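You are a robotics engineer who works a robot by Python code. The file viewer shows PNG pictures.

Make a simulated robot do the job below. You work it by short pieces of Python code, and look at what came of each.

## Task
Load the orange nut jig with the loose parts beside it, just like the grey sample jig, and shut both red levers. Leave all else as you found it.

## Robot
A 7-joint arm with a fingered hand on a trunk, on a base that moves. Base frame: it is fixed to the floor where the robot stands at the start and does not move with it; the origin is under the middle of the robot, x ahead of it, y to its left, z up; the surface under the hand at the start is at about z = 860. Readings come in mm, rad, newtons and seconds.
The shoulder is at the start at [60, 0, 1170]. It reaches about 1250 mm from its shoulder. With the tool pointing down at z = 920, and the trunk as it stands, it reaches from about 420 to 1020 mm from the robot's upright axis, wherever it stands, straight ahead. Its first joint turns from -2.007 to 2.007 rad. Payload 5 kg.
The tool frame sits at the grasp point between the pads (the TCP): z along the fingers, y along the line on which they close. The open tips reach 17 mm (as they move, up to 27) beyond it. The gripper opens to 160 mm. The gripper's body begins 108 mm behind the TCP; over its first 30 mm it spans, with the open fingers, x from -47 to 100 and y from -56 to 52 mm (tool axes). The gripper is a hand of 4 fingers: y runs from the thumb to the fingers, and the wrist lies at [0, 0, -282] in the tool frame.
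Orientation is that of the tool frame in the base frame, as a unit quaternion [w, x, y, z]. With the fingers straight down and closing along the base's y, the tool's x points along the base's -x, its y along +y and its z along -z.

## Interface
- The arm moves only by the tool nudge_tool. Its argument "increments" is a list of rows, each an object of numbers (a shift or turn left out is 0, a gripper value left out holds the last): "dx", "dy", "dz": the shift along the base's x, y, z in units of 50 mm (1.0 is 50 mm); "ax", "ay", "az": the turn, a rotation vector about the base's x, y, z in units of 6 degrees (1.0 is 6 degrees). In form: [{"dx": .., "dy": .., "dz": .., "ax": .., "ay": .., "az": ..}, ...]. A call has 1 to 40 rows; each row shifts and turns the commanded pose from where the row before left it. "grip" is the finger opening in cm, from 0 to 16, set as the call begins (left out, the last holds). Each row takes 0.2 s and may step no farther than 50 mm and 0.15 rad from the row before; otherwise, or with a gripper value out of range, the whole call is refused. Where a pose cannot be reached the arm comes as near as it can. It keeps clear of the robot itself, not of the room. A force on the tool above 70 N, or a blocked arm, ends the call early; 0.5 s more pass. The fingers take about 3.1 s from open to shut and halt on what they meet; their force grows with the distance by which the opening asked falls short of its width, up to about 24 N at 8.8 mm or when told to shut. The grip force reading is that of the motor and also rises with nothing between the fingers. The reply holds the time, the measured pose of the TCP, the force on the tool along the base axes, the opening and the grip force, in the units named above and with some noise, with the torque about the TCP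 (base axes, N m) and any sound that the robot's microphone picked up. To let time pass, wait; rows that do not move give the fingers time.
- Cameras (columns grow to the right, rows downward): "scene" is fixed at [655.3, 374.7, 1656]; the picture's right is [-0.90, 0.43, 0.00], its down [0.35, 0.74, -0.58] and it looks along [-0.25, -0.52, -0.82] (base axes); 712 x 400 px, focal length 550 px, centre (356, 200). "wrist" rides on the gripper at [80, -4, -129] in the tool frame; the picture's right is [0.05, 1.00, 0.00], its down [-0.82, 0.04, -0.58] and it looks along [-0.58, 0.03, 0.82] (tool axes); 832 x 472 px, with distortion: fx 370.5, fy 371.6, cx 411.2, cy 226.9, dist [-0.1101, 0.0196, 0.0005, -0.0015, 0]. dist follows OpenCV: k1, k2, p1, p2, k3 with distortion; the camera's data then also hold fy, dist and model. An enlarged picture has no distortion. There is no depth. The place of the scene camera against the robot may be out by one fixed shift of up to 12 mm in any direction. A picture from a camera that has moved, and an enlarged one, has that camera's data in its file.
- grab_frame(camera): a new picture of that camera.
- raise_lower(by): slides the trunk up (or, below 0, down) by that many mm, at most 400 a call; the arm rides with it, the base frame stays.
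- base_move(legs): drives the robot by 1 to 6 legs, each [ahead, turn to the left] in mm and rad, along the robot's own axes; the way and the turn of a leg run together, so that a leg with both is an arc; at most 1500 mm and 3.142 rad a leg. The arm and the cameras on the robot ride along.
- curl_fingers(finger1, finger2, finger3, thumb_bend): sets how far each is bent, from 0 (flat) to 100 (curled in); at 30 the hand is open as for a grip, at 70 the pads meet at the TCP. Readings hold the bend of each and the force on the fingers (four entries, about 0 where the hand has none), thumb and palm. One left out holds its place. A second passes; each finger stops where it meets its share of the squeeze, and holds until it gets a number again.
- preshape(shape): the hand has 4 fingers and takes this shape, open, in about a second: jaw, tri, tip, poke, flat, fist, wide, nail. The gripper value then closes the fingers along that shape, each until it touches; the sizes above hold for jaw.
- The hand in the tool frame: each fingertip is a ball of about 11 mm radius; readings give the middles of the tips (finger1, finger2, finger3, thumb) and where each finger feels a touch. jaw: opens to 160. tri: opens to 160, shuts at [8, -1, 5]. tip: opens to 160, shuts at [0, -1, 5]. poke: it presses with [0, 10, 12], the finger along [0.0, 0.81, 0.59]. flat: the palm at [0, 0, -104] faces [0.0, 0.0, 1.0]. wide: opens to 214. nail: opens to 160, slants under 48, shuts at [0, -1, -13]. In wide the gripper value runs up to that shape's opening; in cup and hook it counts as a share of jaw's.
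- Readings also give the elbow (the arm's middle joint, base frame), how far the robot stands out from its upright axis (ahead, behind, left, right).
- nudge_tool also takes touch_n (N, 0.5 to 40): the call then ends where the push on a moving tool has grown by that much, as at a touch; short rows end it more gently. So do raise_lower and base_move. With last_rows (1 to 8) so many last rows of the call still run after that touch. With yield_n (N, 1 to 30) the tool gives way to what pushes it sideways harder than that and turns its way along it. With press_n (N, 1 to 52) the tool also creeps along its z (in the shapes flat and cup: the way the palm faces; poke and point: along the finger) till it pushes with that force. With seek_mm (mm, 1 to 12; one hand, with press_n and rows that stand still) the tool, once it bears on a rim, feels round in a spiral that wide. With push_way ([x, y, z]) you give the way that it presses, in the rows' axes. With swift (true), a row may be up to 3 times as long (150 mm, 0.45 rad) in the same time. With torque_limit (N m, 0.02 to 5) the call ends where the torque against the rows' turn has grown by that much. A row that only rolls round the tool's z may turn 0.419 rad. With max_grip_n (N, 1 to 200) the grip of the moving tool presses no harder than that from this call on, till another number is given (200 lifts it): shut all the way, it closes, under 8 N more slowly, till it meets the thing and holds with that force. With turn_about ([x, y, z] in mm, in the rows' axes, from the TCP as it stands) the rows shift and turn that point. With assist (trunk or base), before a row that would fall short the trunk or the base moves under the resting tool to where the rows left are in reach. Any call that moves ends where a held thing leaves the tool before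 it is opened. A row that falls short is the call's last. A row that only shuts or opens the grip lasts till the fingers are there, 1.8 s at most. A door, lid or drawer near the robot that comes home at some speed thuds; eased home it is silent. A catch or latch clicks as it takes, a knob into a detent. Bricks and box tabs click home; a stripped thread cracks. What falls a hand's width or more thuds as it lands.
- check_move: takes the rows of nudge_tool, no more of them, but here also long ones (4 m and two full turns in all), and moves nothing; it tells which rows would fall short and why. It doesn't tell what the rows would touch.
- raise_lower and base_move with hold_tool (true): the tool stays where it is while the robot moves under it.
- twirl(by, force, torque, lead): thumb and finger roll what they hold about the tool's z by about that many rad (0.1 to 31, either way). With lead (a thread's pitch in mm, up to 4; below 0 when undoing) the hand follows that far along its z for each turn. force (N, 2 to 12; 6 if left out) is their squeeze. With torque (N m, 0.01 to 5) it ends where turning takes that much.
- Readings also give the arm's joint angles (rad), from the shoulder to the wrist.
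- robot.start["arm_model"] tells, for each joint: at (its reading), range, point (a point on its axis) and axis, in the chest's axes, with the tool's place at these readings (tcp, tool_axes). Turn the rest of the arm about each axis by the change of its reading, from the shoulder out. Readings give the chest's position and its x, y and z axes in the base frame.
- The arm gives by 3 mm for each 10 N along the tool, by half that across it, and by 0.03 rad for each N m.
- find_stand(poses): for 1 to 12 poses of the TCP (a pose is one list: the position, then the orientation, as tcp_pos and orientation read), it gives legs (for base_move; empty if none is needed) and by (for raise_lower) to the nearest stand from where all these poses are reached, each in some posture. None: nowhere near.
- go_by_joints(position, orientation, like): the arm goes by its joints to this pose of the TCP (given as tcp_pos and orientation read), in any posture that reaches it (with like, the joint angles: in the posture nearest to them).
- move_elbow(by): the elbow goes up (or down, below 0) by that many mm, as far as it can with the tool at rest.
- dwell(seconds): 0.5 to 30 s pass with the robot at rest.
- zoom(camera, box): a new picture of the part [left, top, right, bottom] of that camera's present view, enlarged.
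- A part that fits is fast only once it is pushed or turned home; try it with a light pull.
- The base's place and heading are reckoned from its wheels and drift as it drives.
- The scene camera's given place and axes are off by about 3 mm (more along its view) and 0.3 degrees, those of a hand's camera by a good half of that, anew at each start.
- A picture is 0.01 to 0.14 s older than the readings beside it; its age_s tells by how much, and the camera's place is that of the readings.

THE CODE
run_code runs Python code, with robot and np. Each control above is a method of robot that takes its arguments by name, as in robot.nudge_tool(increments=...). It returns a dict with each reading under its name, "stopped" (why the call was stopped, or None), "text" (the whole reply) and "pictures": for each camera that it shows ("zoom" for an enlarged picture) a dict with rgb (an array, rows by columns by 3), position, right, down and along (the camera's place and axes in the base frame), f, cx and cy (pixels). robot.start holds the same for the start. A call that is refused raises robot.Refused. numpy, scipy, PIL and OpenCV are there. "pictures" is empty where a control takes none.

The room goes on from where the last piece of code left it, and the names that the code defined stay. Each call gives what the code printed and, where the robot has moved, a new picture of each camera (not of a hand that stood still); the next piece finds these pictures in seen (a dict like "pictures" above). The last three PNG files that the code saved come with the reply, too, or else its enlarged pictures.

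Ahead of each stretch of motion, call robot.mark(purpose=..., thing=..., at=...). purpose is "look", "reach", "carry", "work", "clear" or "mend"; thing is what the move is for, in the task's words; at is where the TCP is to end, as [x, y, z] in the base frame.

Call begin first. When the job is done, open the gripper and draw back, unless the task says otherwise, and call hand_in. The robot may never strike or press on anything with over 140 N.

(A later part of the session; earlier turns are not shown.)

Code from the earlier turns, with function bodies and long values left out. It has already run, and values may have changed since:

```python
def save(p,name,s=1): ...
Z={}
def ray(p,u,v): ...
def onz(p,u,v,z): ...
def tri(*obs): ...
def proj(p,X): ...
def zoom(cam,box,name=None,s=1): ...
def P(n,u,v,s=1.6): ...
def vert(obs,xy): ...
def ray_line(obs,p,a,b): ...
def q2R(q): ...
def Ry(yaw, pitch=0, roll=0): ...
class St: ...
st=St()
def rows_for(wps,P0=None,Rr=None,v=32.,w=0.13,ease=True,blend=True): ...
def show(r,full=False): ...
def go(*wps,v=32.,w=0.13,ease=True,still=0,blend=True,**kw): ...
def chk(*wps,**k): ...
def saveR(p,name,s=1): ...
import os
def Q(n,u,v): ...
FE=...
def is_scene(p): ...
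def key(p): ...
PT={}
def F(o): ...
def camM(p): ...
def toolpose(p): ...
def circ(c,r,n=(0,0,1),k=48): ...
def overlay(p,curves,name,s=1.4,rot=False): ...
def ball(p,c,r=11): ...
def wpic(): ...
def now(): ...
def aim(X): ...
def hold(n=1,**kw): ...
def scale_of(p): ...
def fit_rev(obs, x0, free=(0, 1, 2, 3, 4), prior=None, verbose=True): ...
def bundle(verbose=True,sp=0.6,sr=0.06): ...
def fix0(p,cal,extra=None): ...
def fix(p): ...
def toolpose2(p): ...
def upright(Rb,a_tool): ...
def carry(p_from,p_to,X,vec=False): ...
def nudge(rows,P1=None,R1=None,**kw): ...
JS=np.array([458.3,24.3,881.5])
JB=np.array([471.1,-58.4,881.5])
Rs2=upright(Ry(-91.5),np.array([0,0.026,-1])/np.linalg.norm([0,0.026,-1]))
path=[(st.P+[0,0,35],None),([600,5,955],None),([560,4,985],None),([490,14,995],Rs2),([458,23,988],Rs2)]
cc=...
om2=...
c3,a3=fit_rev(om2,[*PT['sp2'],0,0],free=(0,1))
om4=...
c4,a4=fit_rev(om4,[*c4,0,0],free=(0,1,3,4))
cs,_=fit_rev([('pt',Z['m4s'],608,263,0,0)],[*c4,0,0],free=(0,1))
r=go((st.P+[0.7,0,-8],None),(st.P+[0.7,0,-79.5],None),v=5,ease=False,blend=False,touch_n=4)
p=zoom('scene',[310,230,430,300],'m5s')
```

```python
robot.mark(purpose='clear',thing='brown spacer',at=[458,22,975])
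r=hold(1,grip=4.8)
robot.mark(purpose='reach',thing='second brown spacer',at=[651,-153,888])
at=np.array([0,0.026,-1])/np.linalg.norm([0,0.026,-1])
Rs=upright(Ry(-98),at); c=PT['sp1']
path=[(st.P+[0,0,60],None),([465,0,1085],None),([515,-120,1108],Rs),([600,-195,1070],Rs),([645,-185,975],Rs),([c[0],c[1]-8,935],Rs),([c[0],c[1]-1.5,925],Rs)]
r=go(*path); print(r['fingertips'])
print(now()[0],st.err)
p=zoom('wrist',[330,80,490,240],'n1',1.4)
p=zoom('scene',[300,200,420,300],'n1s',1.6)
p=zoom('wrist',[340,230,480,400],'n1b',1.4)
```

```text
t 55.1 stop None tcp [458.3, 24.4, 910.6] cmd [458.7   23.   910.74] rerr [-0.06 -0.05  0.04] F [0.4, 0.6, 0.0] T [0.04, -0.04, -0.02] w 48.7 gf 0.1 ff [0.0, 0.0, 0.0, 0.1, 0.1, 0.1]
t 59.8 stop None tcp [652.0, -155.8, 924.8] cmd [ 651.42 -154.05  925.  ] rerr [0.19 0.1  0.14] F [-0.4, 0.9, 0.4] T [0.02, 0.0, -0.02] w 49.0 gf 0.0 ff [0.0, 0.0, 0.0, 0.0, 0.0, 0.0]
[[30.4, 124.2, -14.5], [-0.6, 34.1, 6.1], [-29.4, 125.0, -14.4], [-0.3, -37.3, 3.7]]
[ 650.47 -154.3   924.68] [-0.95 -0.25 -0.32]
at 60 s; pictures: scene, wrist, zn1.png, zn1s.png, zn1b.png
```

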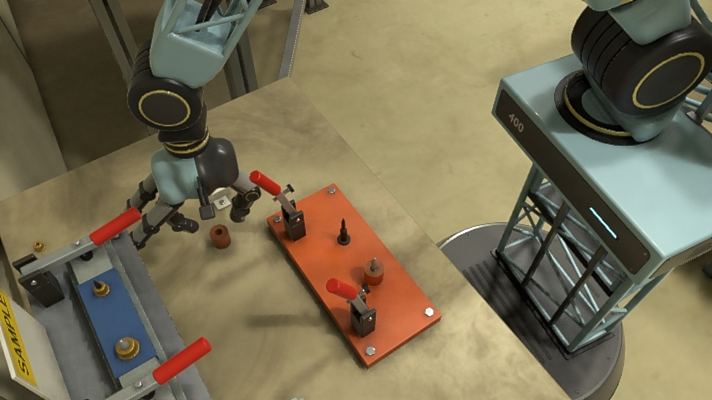

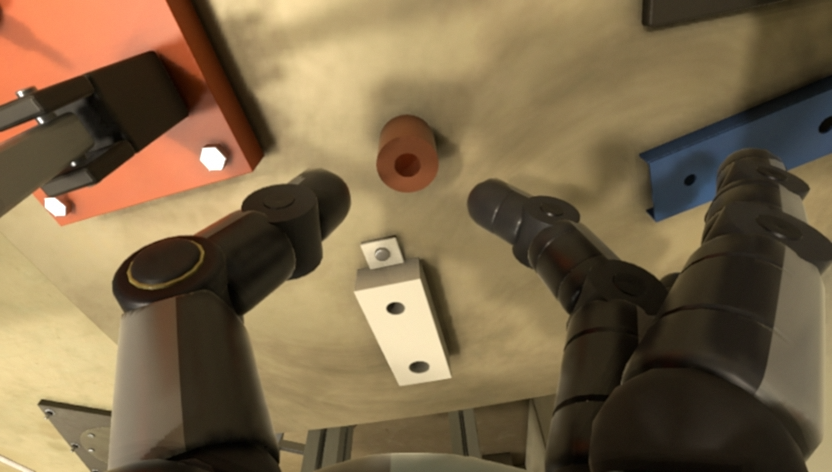

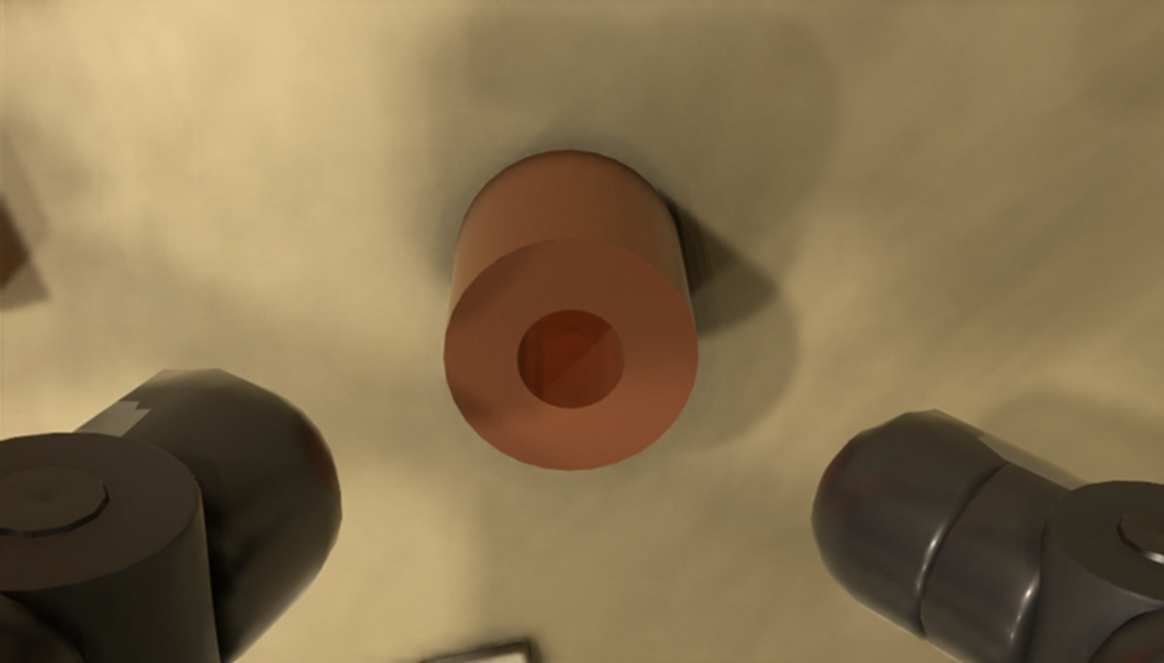

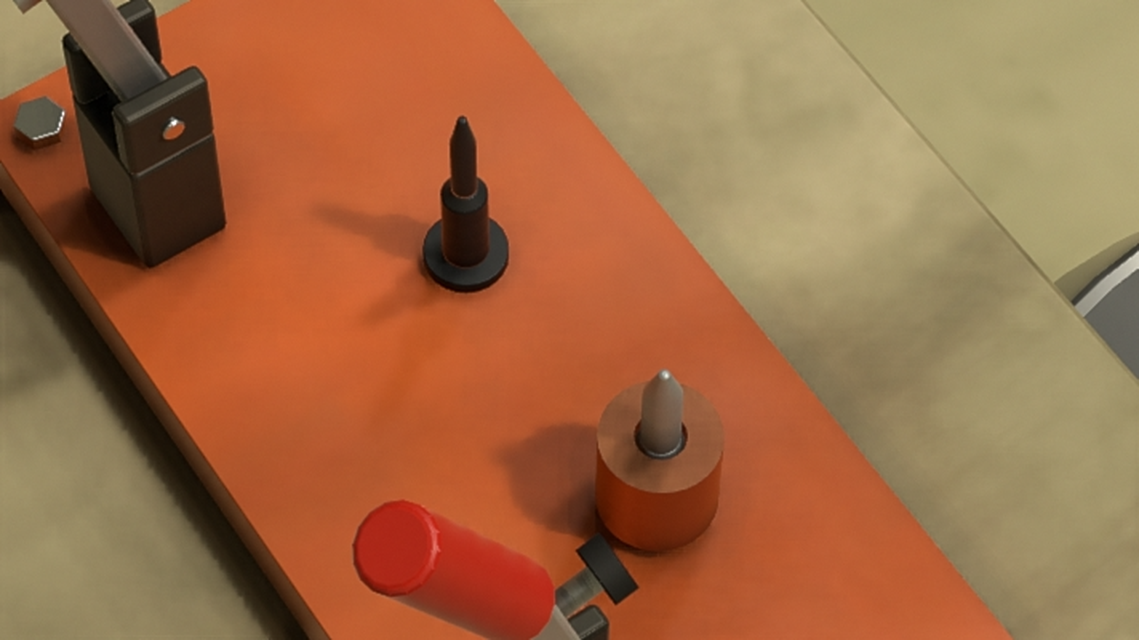

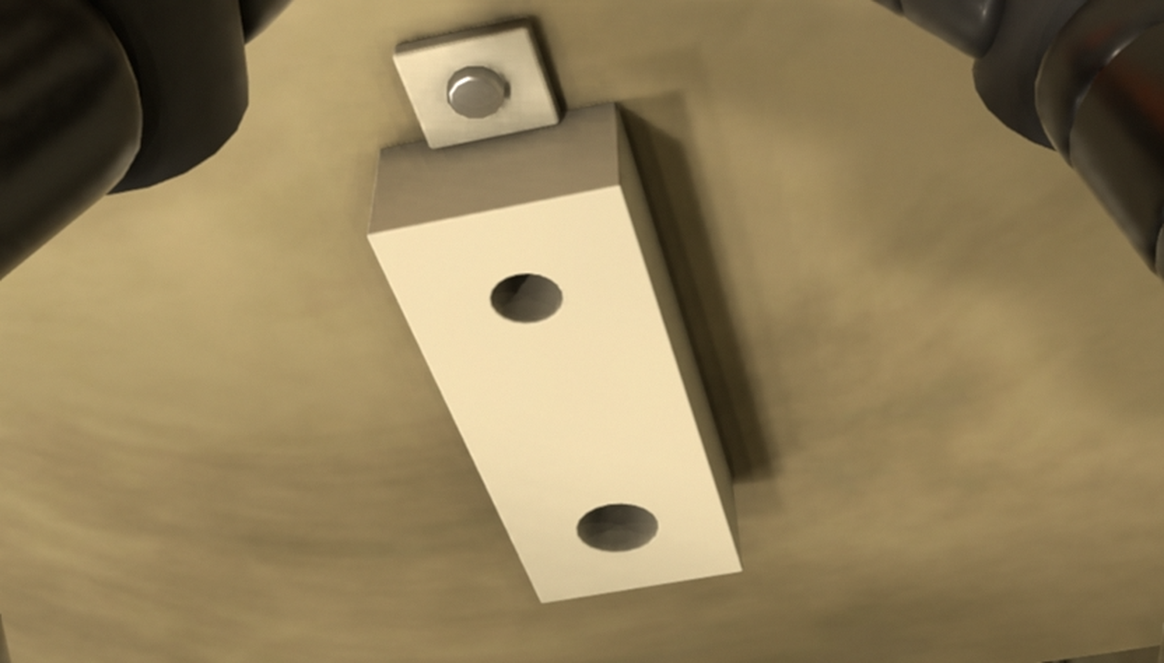

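```python
FE['sp1'].append(Q('n1',571,358.5))
FE['hold4'].append(Q('n1b',368,236));FE['hold1'].append(Q('n1b',620,186));FE['hold2'].append(Q('n1b',741,571));FE['hold3'].append(Q('n1b',541,602));FE['tabb'].append(Q('n1b',477,96))
bundle(['sp1'])
c=PT['sp1']; T,R=toolpose2(Z['n1'])
g=np.array([c[0],c[1],882.5])-R.apply([-0.2,-0.4,5]); d=g-T; print(T,g,d)
r=go((st.P+[d[0],d[1],d[2]*0.5],None),(st.P+d,None),v=16)
p=zoom('wrist',[330,130,490,260],'n2',1.4)
```

```text
wrist [ 0.74 -0.09  0.62 -0.05 -0.11  0.12] [0.54 1.08 1.24 0.07 0.08 0.08] scene [ 0.36  0.47  6.07  0.06  0.06 -0.23] [1.43 1.92 1.8  0.1  0.09 0.08]
sp1 [ 651.13 -152.26  891.99] [0.53 0.57 1.62] [0.2, 1.2, 0.5, 0.5]
[ 651.1  -153.98  924.42] [ 651.44 -152.11  887.51] [  0.35   1.87 -36.91]
t 61.1 stop None tcp [651.5, -151.1, 887.3] cmd [ 651.77 -152.18  888.09] rerr [ 0.19  0.1  -0.02] F [0.0, -0.1, -0.3] T [0.0, -0.01, 0.0] w 49.0 gf 0.1 ff [0.0, 0.0, 0.1, 0.0, 0.0, 0.0]
at 61 s; pictures: scene, wrist, zn2.png
```

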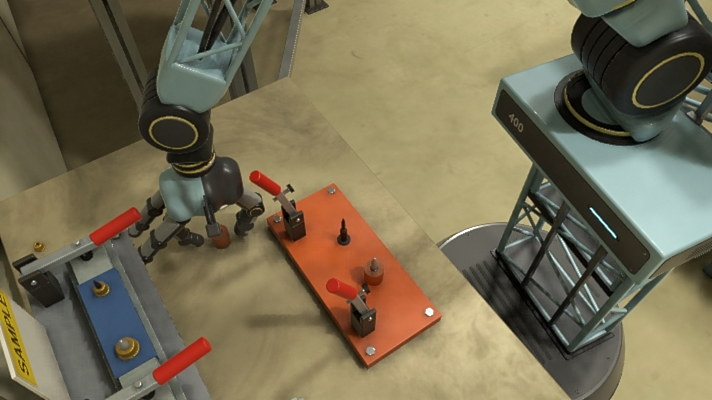

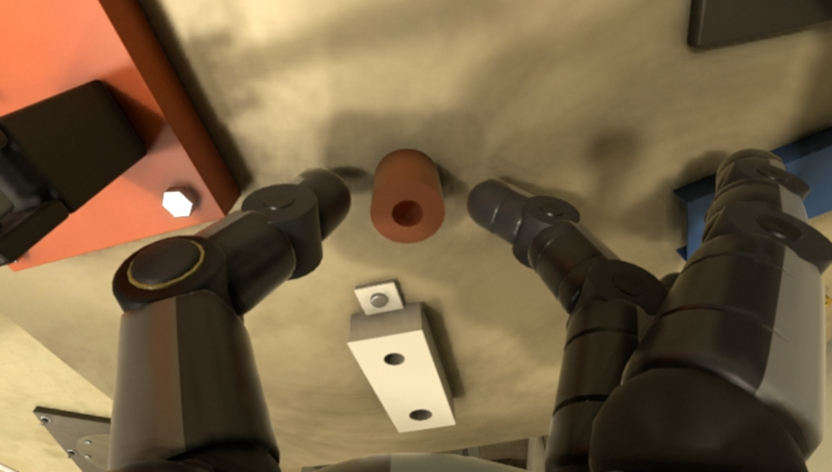

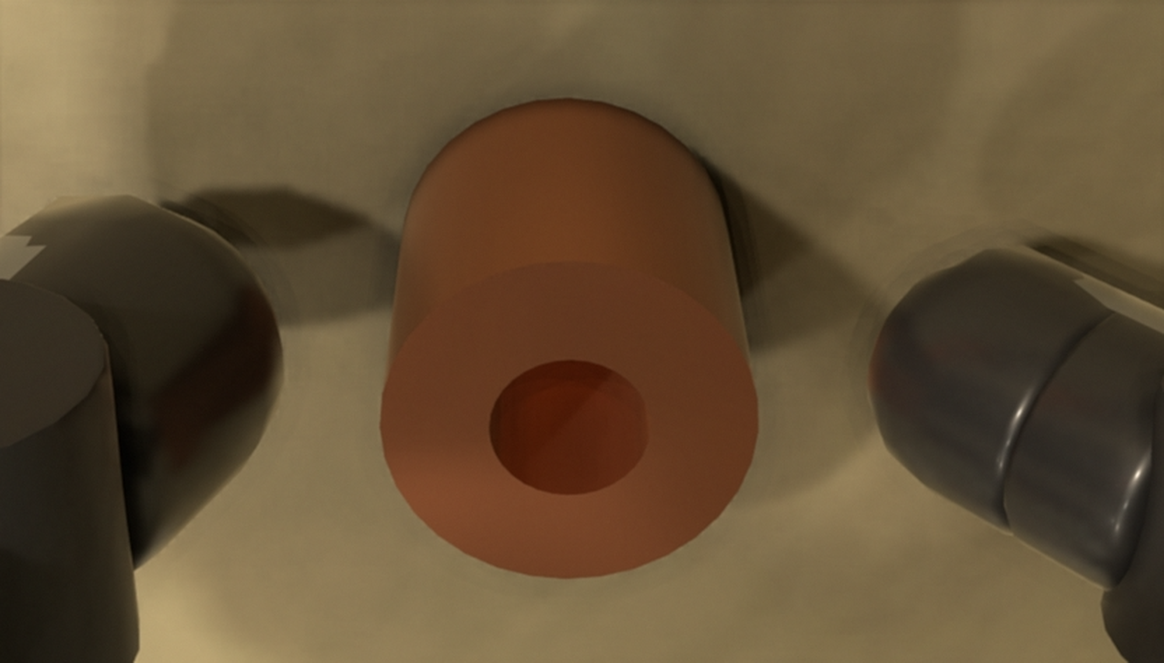

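```python
r=hold(1,grip=0,max_grip_n=12); print(r['fingertips'],r['touch'])
p=zoom('wrist',[330,130,490,260],'n3',1.4)
robot.mark(purpose='carry',thing='second brown spacer',at=[471,-58,910])
Rs2=upright(Ry(-71),at)
path=[(st.P+[0,-4,35],None),([645,-185,980],None),([600,-198,1070],None),([520,-170,1112],upright(Ry(-85),at)),([477,-75,1108],Rs2),([471.5,-58,1050],Rs2),([471.5,-58.5,988],Rs2)]
r=go(*path,v=30); print(r['fingertips'],r['touch'])
print(now()[0],st.err)
p=zoom('wrist',[330,90,490,260],'n4',1.4)
p=zoom('scene',[280,170,400,260],'n4s',1.6)
```

```text
t 63.0 stop None tcp [651.6, -152.0, 887.5] cmd [ 651.77 -152.18  888.09] rerr [0.19 0.1  0.14] F [0.1, -1.3, -0.4] T [0.01, 0.0, -0.01] w 26.3 gf 12.7 ff [0.1, 10.1, 0.0, 0.1, 10.2, 0.1]
[[30.1, 112.1, -5.2], [1.3, 20.7, 5.8], [-29.8, 112.6, -4.2], [0.1, -25.2, 3.6]] [None, [0.8, 13.1, 4.9], None, [-0.8, -15.5, 3.8]]
t 67.5 stop None tcp [472.3, -58.1, 986.6] cmd [471.5 -58.5 988. ] rerr [ 0.3   0.14 -0.19] F [-0.3, -0.1, -1.1] T [-0.02, -0.01, 0.0] w 25.9 gf 11.9 ff [0.0, 10.0, 0.0, 0.0, 9.9, 0.1]
[[30.0, 93.4, 3.7], [1.3, 20.7, 5.8], [-29.9, 94.7, 4.0], [-0.2, -25.4, 3.1]] [None, [0.1, 12.4, 4.7], None, [-0.4, -15.6, 4.6]]
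[471.84 -56.25 986.02] [ 0.34  2.25 -1.98]
at 68 s; pictures: scene, wrist, zn3.png, zn4.png, zn4s.png
```

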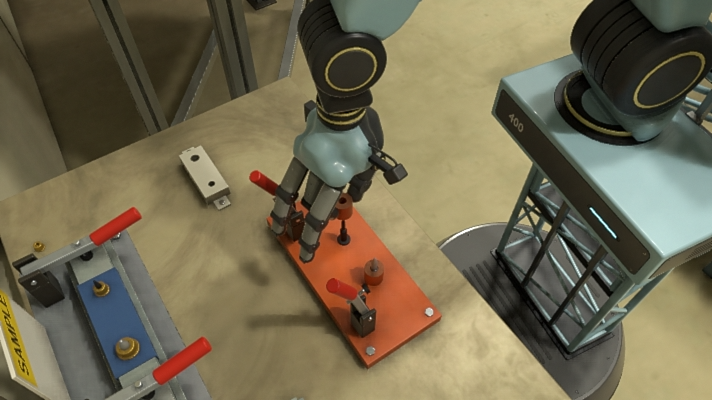

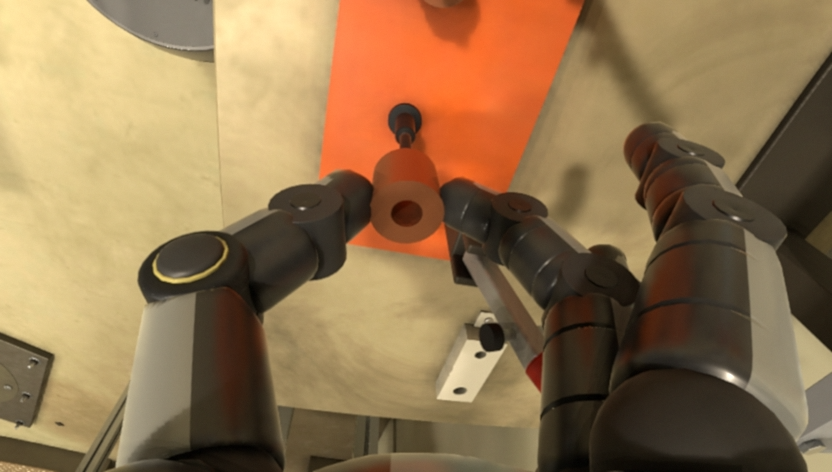

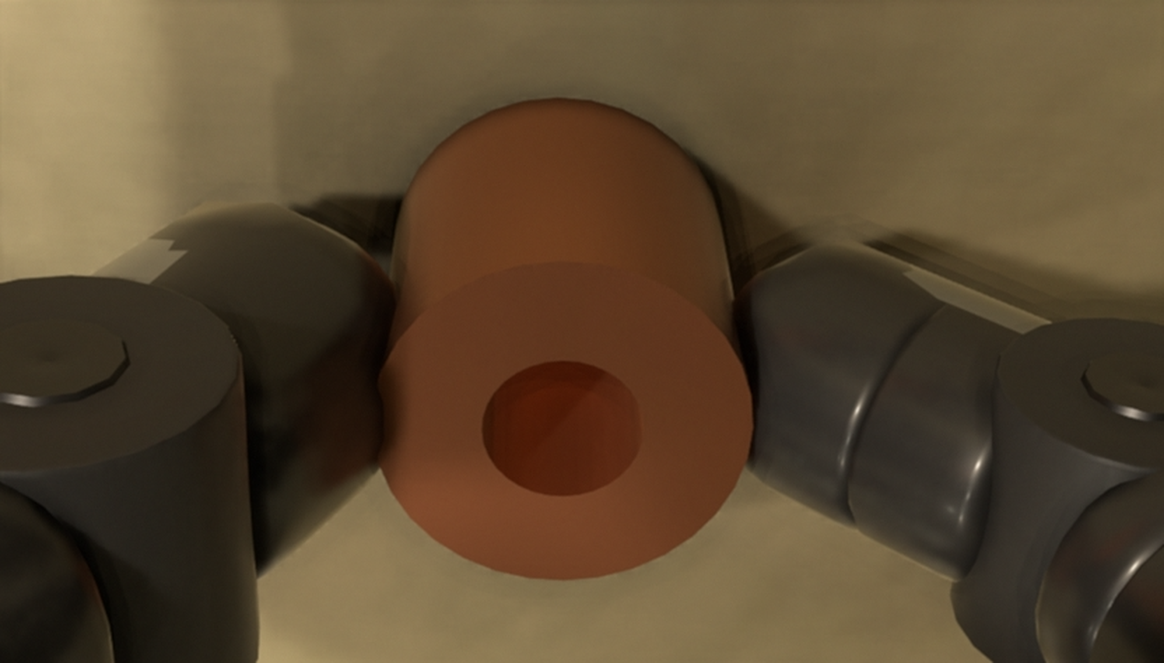

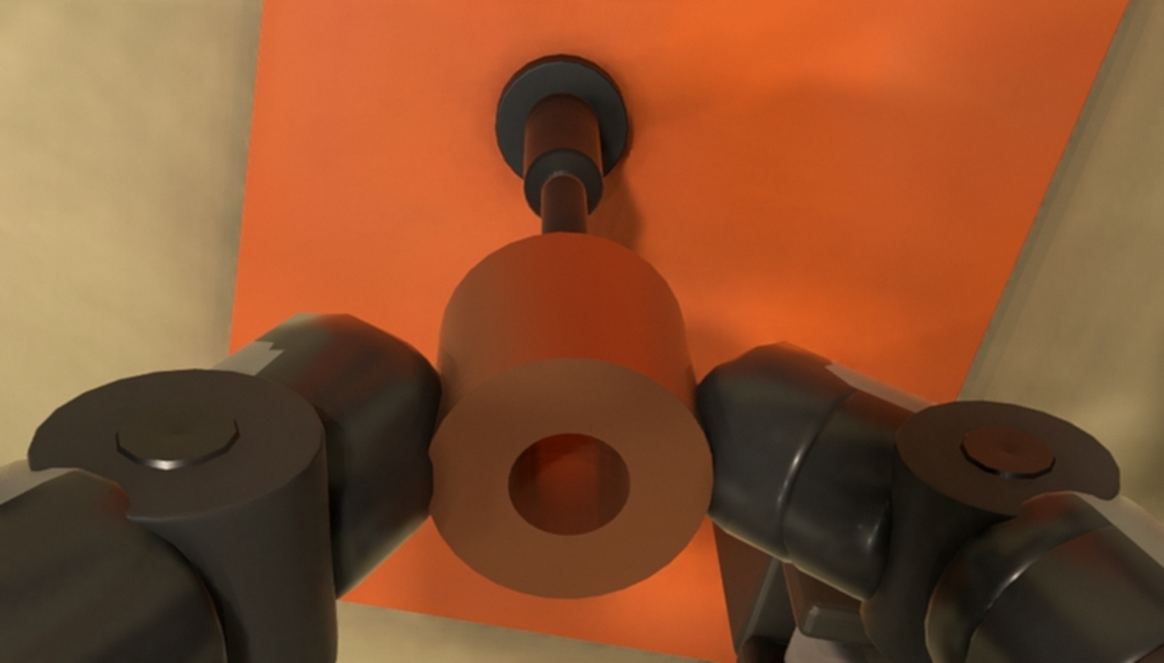

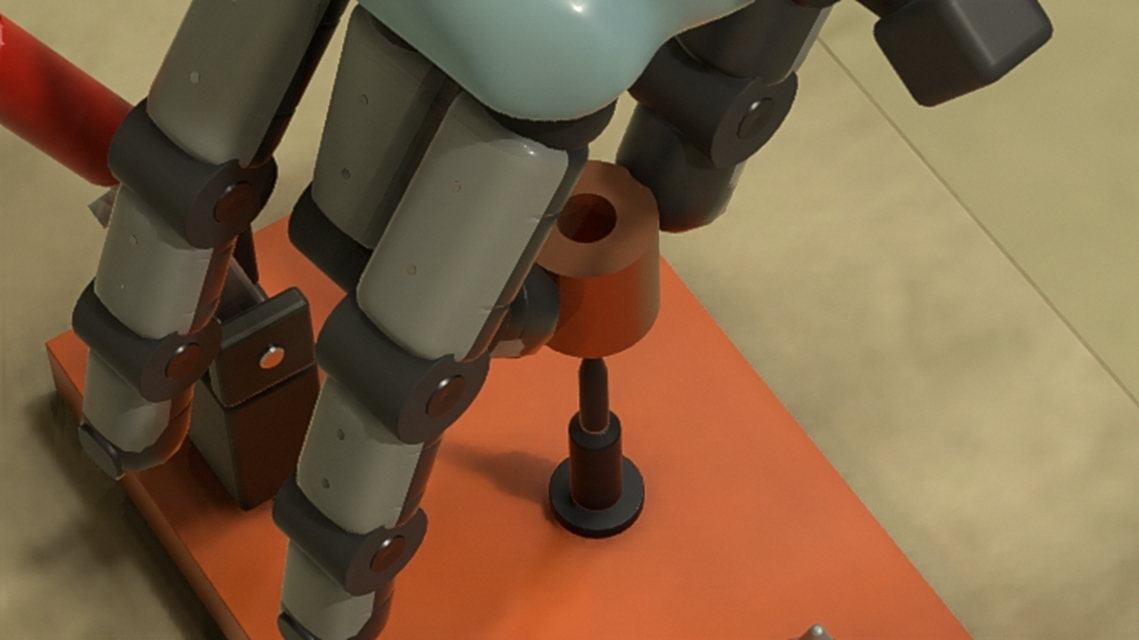

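```python
cc,_=fit_rev([('circ',Z['n4'],496,122,0,10.85),('circ',Z['n4'],627,124,0,10.85),('circ',Z['n4'],562,61,0,10.85),('circ',Z['n4'],523,174,0,10.85)],[*PT['h1'][:2],885.35,0,0],free=(0,1))
om3=[('circ',Z['n3'],378,420,0,14.85),('circ',Z['n3'],752,422,0,14.85),('circ',Z['n3'],563,579,0,14.85),('circ',Z['n3'],563,261,0,14.85),('circ',Z['n3'],562,98,-29.8,14.85)]
c3,a3=fit_rev(om3,[*PT['sp1'],0,0],free=(0,1,2))
om4=[('circ',Z['n4'],712,480,0,14.85),('circ',Z['n4'],569,598,0,14.85),('circ',Z['n4'],569,358,0,14.85),('circ',Z['n4'],565,233,-29.8,14.85),('pt',Z['n4'],569,484,0,0),('cyl',Z['n4'],441,325,0,14.85),('cyl',Z['n4'],685,325,0,14.85)]
c4=carry(Z['n3'],Z['n4'],c3); print(c4,carry(Z['n3'],Z['n4'],a3,True)*100)
c4,a4=fit_rev(om4,[*c4,0,0],free=(0,1,3,4))
dw=cc-(c4-29.8*a4); print('bottom',c4-29.8*a4,'d',dw)
cs,_=fit_rev([('pt',Z['n4s'],586,218,0,0)],[*c4,0,0],free=(0,1)); ds=JB-cs; print('scene d',ds)
```

```text
fit [471.33 -56.48 885.35   0.     0.  ] res [ 0.01 -0.22 -0.28 -0.37]
fit [ 650.6  -152.09  891.7     0.      0.  ] res [-0.14 -0.14  0.1   0.03  0.08]
[471.37 -57.76 991.29] [ -0.08  -0.19 100.  ]
fit [471.29 -57.71 991.29   0.58  -0.21] res [ 0.    0.06 -0.02  0.01  0.03 -0.06  0.04  0.03  0.04]
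bottom [470.99 -57.6  961.49] d [  0.34   1.12 -76.14]
fit [471.12 -59.29 991.29   0.     0.  ] res [0. 0. 0.]
scene d [  -0.02    0.89 -109.79]
at 68 s; pictures: none, as the robot has not moved
```

```python
robot.mark(purpose='work',thing='second brown spacer',at=[471,-58,911])
r=go((st.P+[0.1,0.9,-8],None),(st.P+[0.1,0.9,-78],None),v=5,ease=False,blend=False,touch_n=4)
p=zoom('wrist',[330,90,490,290],'n5',1.4)
p=zoom('scene',[280,190,400,260],'n5s')
overlay(p,[circ(JB+[0,0,3.7],14.85),circ(JB+[0,0,33.5],14.85),JB+[0,0,63]],'zn5s.png',1.6)
```

```text
t 71.6 stop stopped in row 16: the force on the tool changed by as much as was asked; the commanded pose now lies on the row's line, as far along as the tool got tcp [471.6, -56.5, 912.1] cmd [471.6 -57.6 912.2] rerr [ 0.24  0.05 -0.03] F [0.9, 0.2, -0.3] T [0.0, 0.01, -0.01] w 24.7 gf 12.1 ff [0.0, 10.0, 0.0, 0.1, 9.8, 0.1]
at 72 s; pictures: scene, wrist, zn5.png, zn5s.png
```

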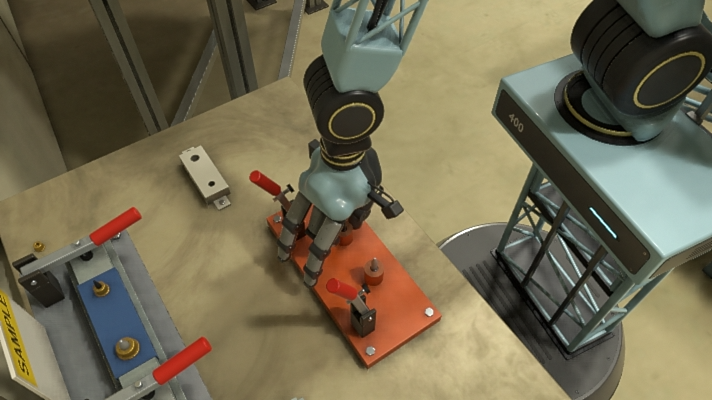

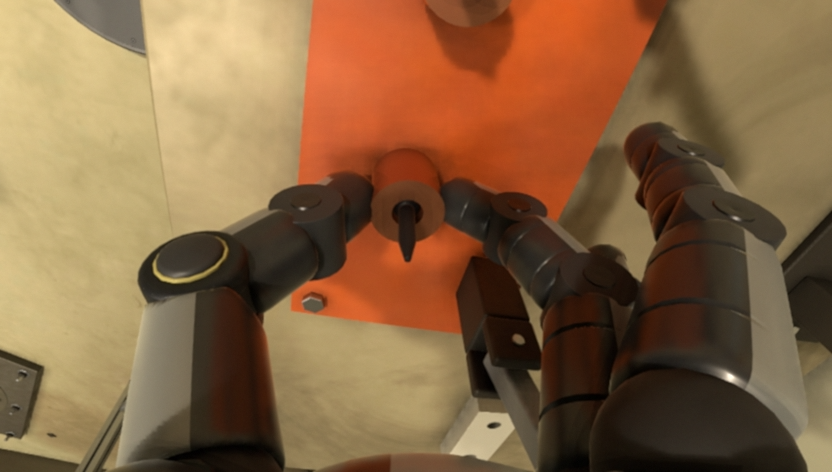

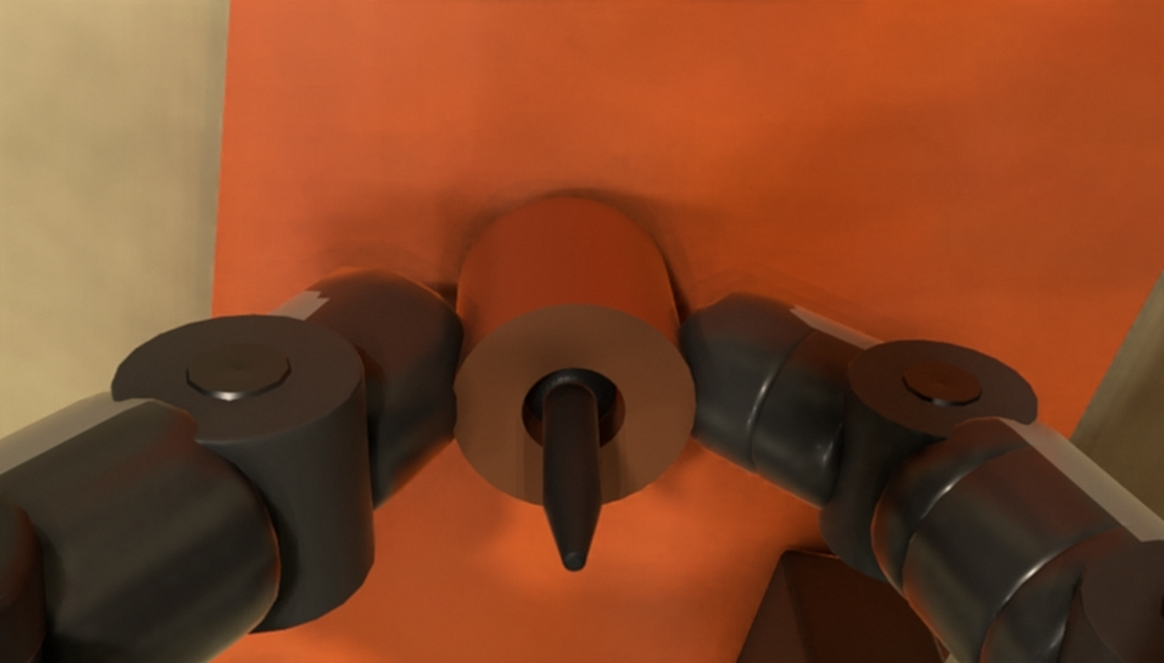

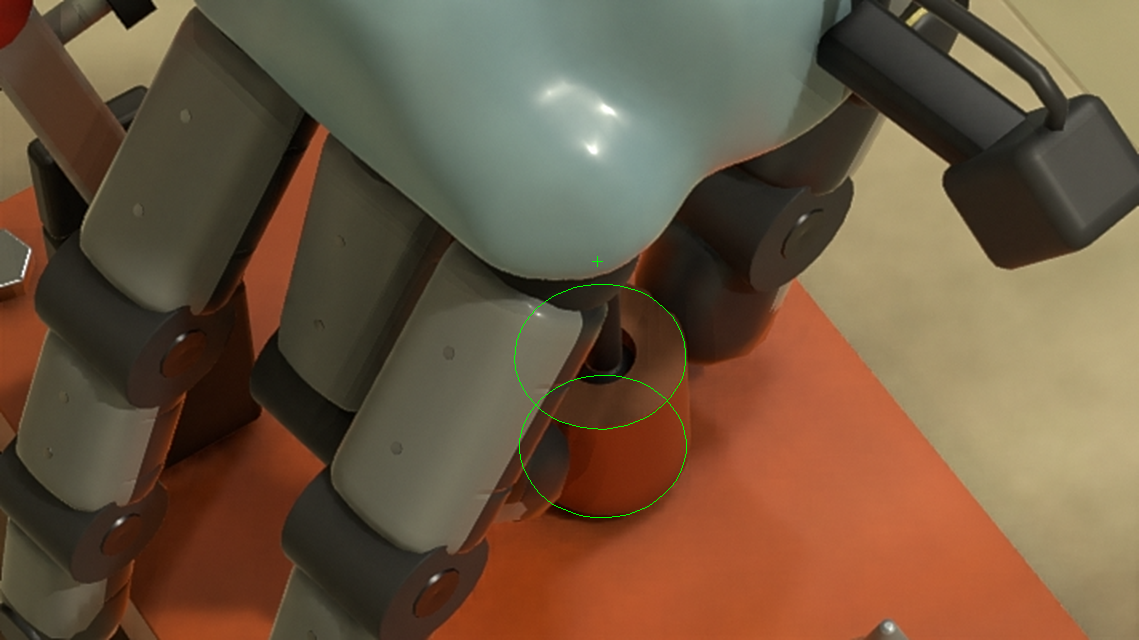

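```python
robot.mark(purpose='clear',thing='second brown spacer',at=[470,-55,1000])
r=robot.preshape(shape='jaw'); st.last=r; show(r)
robot.mark(purpose='reach',thing='silver channel',at=[648,263,880])
Rh=Ry(-87)
path=[(st.P+[0,0,70],None),([468,-30,1095],None),([490,90,1112],Ry(-80)),([580,230,1100],Rh),([640,262,1030],Rh)]
chk(*path)
r=go(*path,grip=6.0); print(r['fingertips'])
print(now()[0],st.err)
p=zoom('scene',[300,200,420,300],'o1s',1.6)
```

```text
t 72.5 stop None tcp [471.6, -56.5, 911.9] cmd [471.6 -57.6 912.2] rerr [ 0.05  0.18 -0.03] F [-0.1, -0.5, -1.0] T [0.03, -0.01, 0.01] w 160.1 gf 0.1 ff [0.0, 0.0, 0.1, 0.1, 0.1, 0.1]
20 every row is in reach
fingertips at the last pose, as now bent (base frame): [[728.0, 297.0, 1023.0], [726.0, 267.0, 1021.0], [732.0, 238.0, 1022.0], [552.0, 258.0, 1023.0]]
t 77.0 stop None tcp [641.9, 262.4, 1028.7] cmd [ 640.  262. 1030.] rerr [-0.09  0.24  0.16] F [-0.8, -0.4, -0.4] T [0.01, -0.02, -0.01] w 59.5 gf 0.0 ff [0.0, 0.1, 0.1, 0.1, 0.1, 0.0]
[[30.2, 39.8, 5.8], [-0.6, 40.6, 5.1], [-29.7, 40.3, 6.0], [0.1, -42.8, 4.1]]
[ 641.03  262.16 1027.89] [ 1.03  0.16 -2.11]
at 77 s; pictures: scene, wrist, zo1s.png
```

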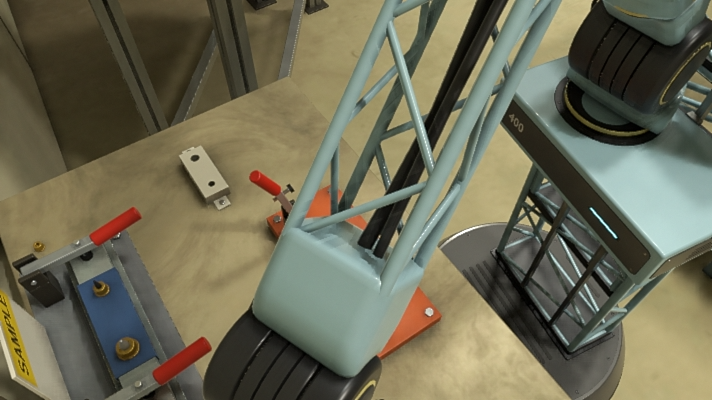

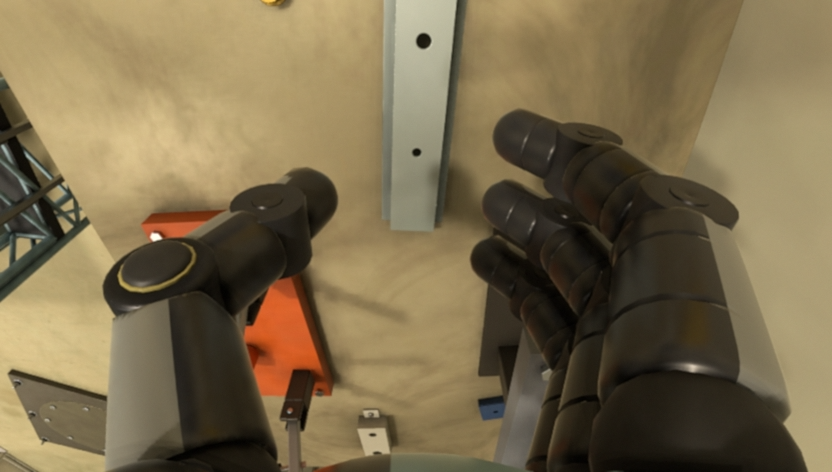

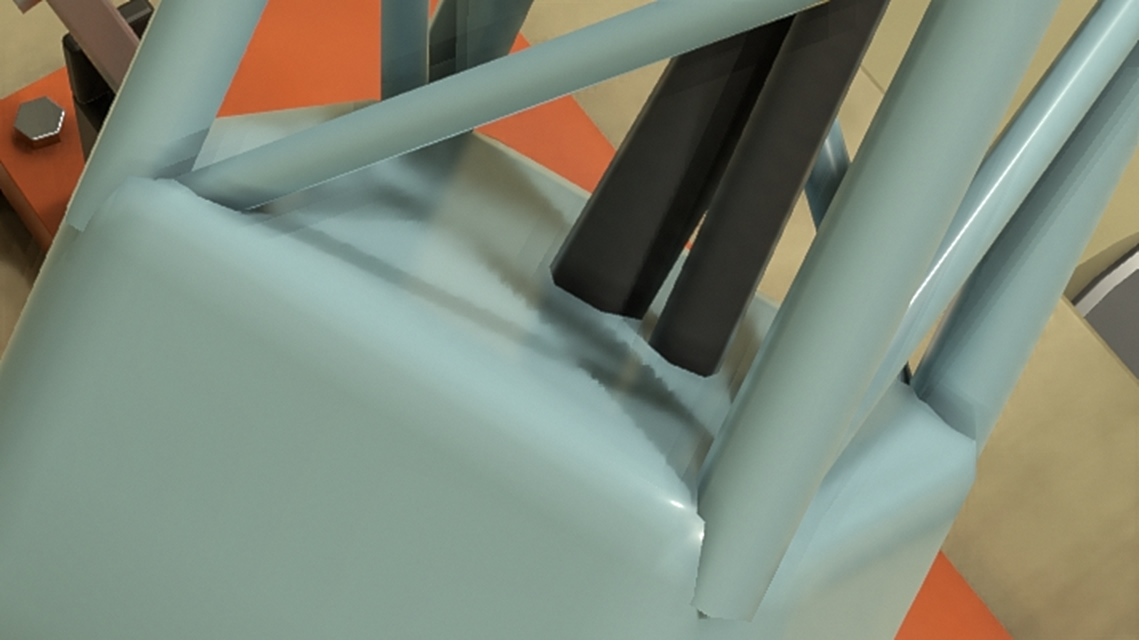

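```python
W3=seen['wrist']
p=zoom('wrist',[340,0,500,130],'o1a',1.4)
p=zoom('wrist',[340,125,500,240],'o1b',1.4)
p=zoom('wrist',[220,0,330,50],'o1c',1.4)
p=zoom('wrist',[270,360,520,460],'o1d'); os.remove('zo1d.png')
```

```text
at 77 s; pictures: zo1a.png, zo1b.png, zo1c.png
```

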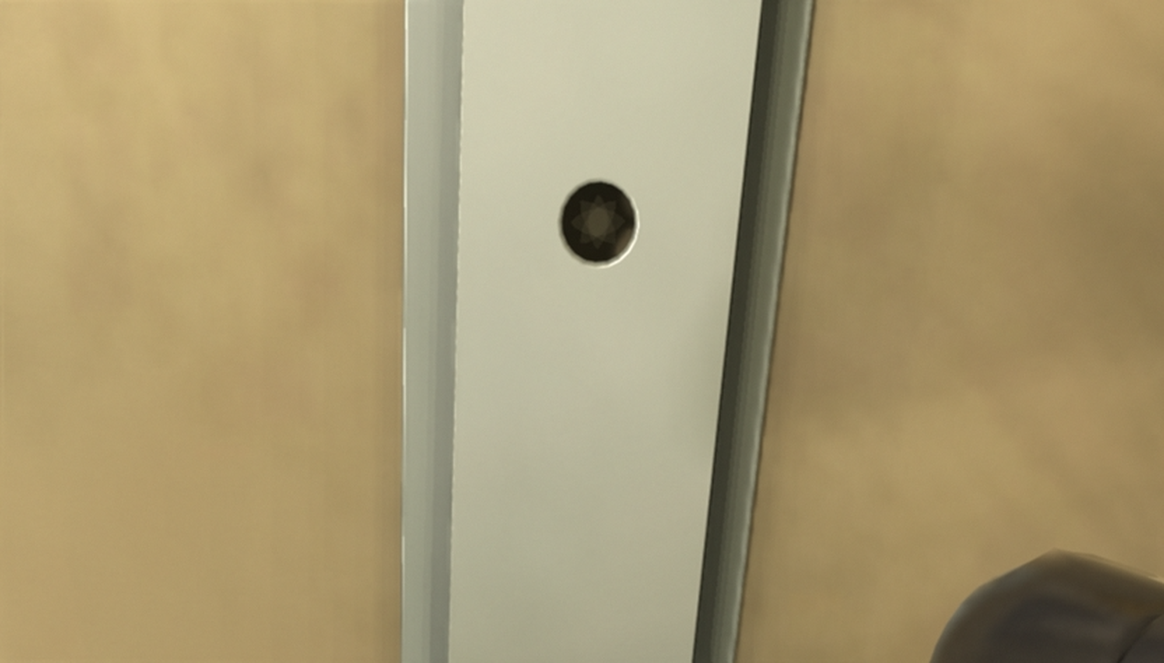

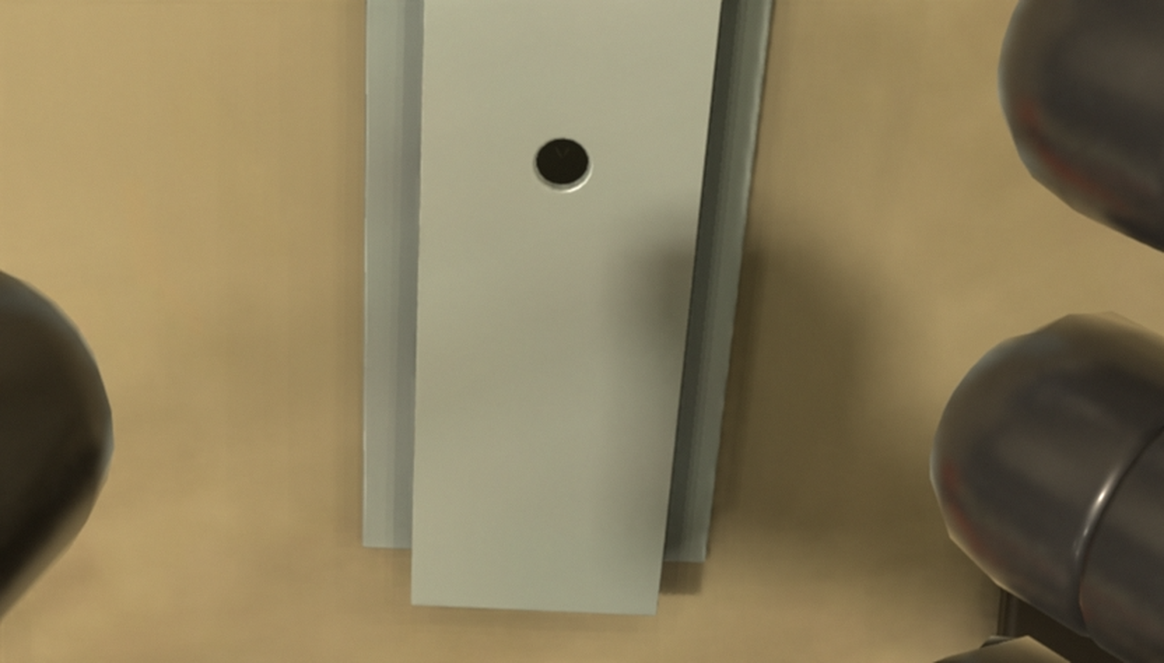

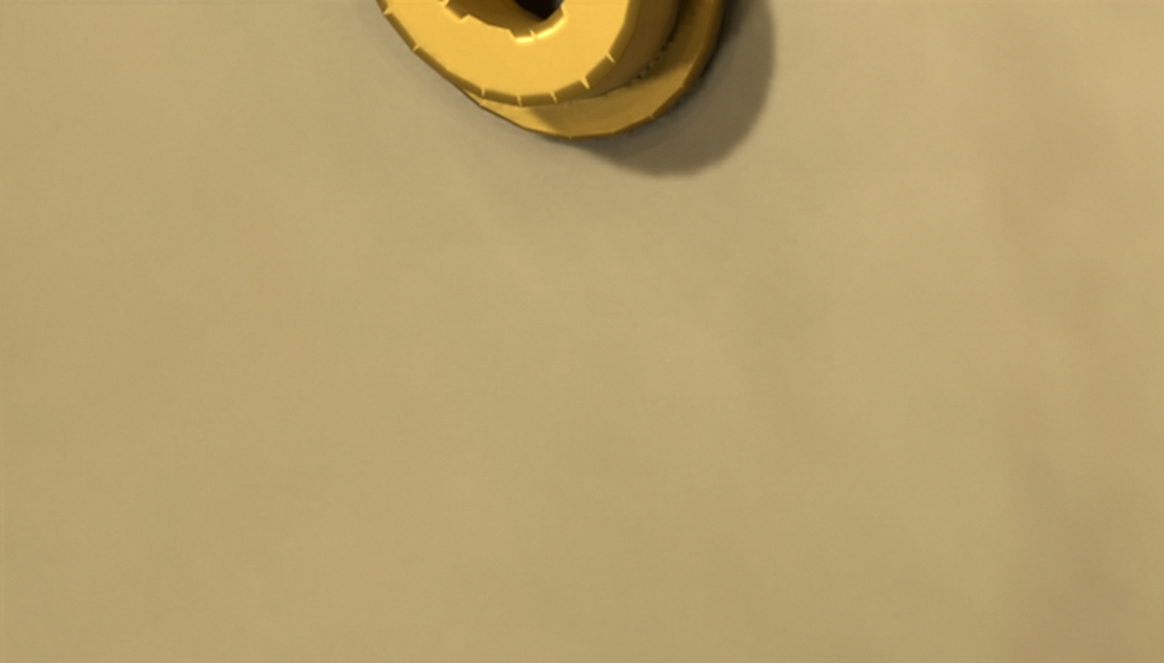

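```python
FE['hat1'].append(Q('o1b',563,164.5)); FE['hat2'].append(Q('o1a',599,223))
FE['hatc1']=[Q('o1b',412,604),Q('w1c',594,142)]
FE['hatc2']=[Q('o1b',656,613),Q('w1c',531,256),(Z['f'],174,72)]
FE['hatf1']=[Q('o1b',363,546),Q('w1c',590,93)]
FE['hatf2']=[Q('o1b',705,561),Q('w1c',500,255),(Z['f'],160,88)]
bundle(['hat1','hat2','hatc1','hatc2','hatf1','hatf2'])
zt=PT['hat1'][2]
print('holes',np.linalg.norm(onz(*F(Q('o1b',533,164)),zt)-onz(*F(Q('o1b',593,165)),zt)),np.linalg.norm(onz(*F(Q('o1a',559,223)),zt)-onz(*F(Q('o1a',639,223)),zt)))
print('top w',np.linalg.norm(PT['hatc1']-PT['hatc2']),'flange w',np.linalg.norm(PT['hatf1']-PT['hatf2']), 'pitch',np.linalg.norm(PT['hat1']-PT['hat2']))
e1=onz(*F(Q('o1a',464,0)),zt)-PT['hatc1']; e2=onz(*F(Q('o1a',763,0)),zt)-PT['hatc2']; e3=PT['hat2']-PT['hat1']
print([np.degrees(np.arctan2(e[1],e[0])) for e in (e1,e2,e3)])
print('far end',onz(*F((Z['f'],617,71)),zt))
nb,_=fit_rev([('circ',Z['o1c'],570,139,0,12.5),('circ',Z['o1c'],685,85,0,12.5),('circ',Z['o1c'],480,105,0,12.5),('circ',Z['o1c'],716,10,0,12.5)],[535,330,864,0,0],free=(0,1))
save(Z['o1d'],'a.png',1.4)
```

```text
wrist [ 0.67  0.05  0.65 -0.04 -0.14  0.15] [0.54 1.08 1.23 0.07 0.07 0.07] scene [-0.12  0.14  5.73  0.04  0.1  -0.21] [1.33 1.9  1.73 0.1  0.09 0.08]
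hat1 [649.78 220.05 880.34] [0.61 0.71 1.72] [0.3, 0.5, 0.2]
hat2 [645.45 303.66 880.44] [0.66 0.75 1.8 ] [0.5, 0.7, 0.4]
hatc1 [634.06 141.28 879.25] [0.6  0.73 1.72] [0.2, 0.1]
hatc2 [673.5  144.   879.79] [0.59 0.69 1.71] [0.4, 0.6, 0.3]
hatf1 [625.11 141.02 863.54] [0.61 0.74 1.74] [0.4, 0.3]
hatf2 [682.39 144.24 863.84] [0.61 0.73 1.75] [1.7, 1.4, 0.3]
holes 8.420198147426108 11.369163789122991
top w 39.538296370335935 flange w 57.36591712859314 pitch 83.71475729282152
[np.float64(92.97082773777758), np.float64(92.8876030197279), np.float64(92.96276902752082)]
far end [661.67 382.75 880.34]
fit [536.35 328.14 864.     0.     0.  ] res [ 0.14  0.04 -0.15 -0.11]
at 77 s; pictures: a.png
```

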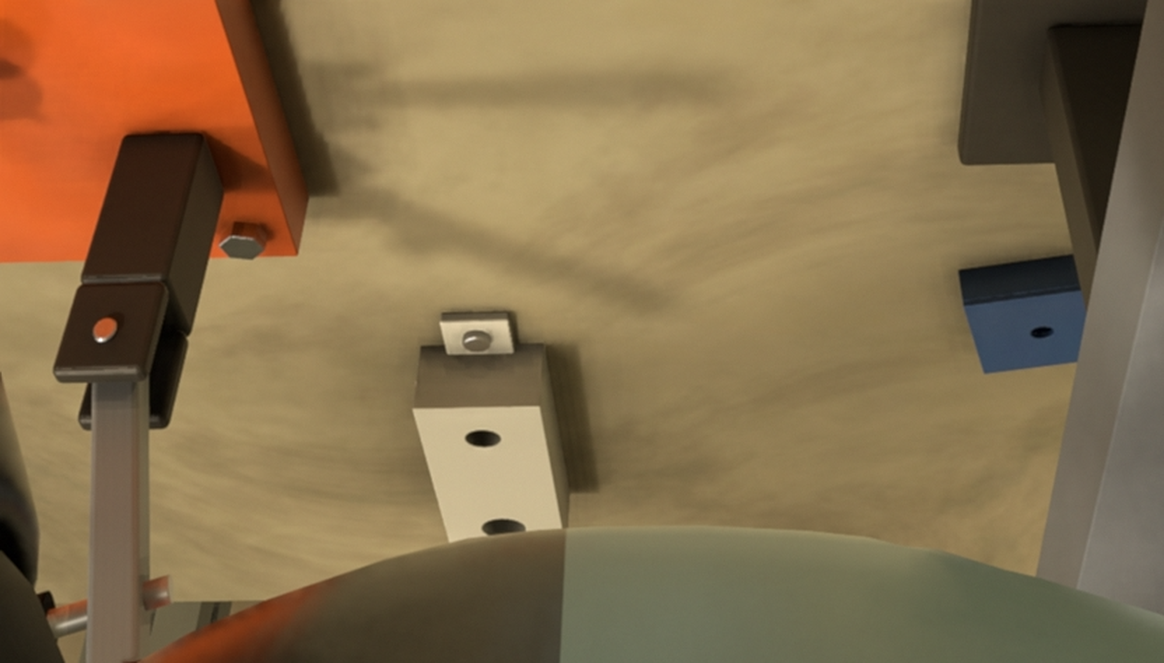

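```python
FE['hold4'].append(Q('o1d',414,407));FE['hold1'].append(Q('o1d',539,405));FE['jc2'].append(Q('o1d',297,254));FE['piv1'].append(Q('o1d',105,330));FE['bl1'].append(Q('o1d',1041,332));FE['blc1'].append(Q('o1d',984,373))
bundle(['hat1','hat2','bl1','bl2','blc1','blc2'])
T,R=toolpose2(Z['o1a']); hc=(PT['hat1']+PT['hat2'])/2
Rh2=upright(Ry(-87.05),at)
g=np.array([hc[0],hc[1],876.6])-Rh2.apply([0,-0.7,5]); d=g-T; print(T,g,d)
P1=st.P+d
r=go((P1+[0,0,60],Rh2),(P1+[0,0,10],Rh2),v=26)
print(now()[0],st.err)
p=zoom('wrist',[290,20,560,320],'o2',1.4)
```

```text
wrist [ 0.69 -0.23  0.64 -0.08 -0.14  0.15] [0.52 1.08 1.23 0.06 0.07 0.07] scene [ 0.05  0.37  6.11  0.04  0.08 -0.18] [1.31 1.87 1.7  0.1  0.09 0.08]
bl1 [ 815.27 -184.26  875.44] [0.72 0.6  1.67] [1.0, 0.8, 0.4, 0.4]
bl2 [ 893.1  -154.38  876.16] [1.46 0.74 2.18] [0.9, 0.6]
hat1 [649.75 219.75 880.58] [0.61 0.65 1.69] [0.3, 0.5, 0.2]
hat2 [645.44 303.45 880.46] [0.66 0.7  1.79] [0.5, 0.6, 0.3]
blc1 [ 802.25 -213.24  875.01] [0.72 0.62 1.67] [0.4, 0.3, 0.6, 0.3]
blc2 [ 786.78 -171.48  873.42] [1.33 0.58 2.28] [1.1, 0.5]
[ 640.57  262.18 1028.47] [648.17 261.63 881.62] [   7.6    -0.55 -146.86]
t 78.9 stop None tcp [648.4, 261.6, 892.7] cmd [647.6  261.45 893.14] rerr [-0.29  0.27  0.13] F [-0.2, 0.1, -0.3] T [0.0, 0.01, 0.01] w 59.5 gf 0.0 ff [0.0, 0.0, 0.0, 0.0, 0.0, 0.0]
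[648.2  263.66 891.21] [ 0.6   2.21 -1.93]
at 79 s; pictures: scene, wrist, zo2.png
```

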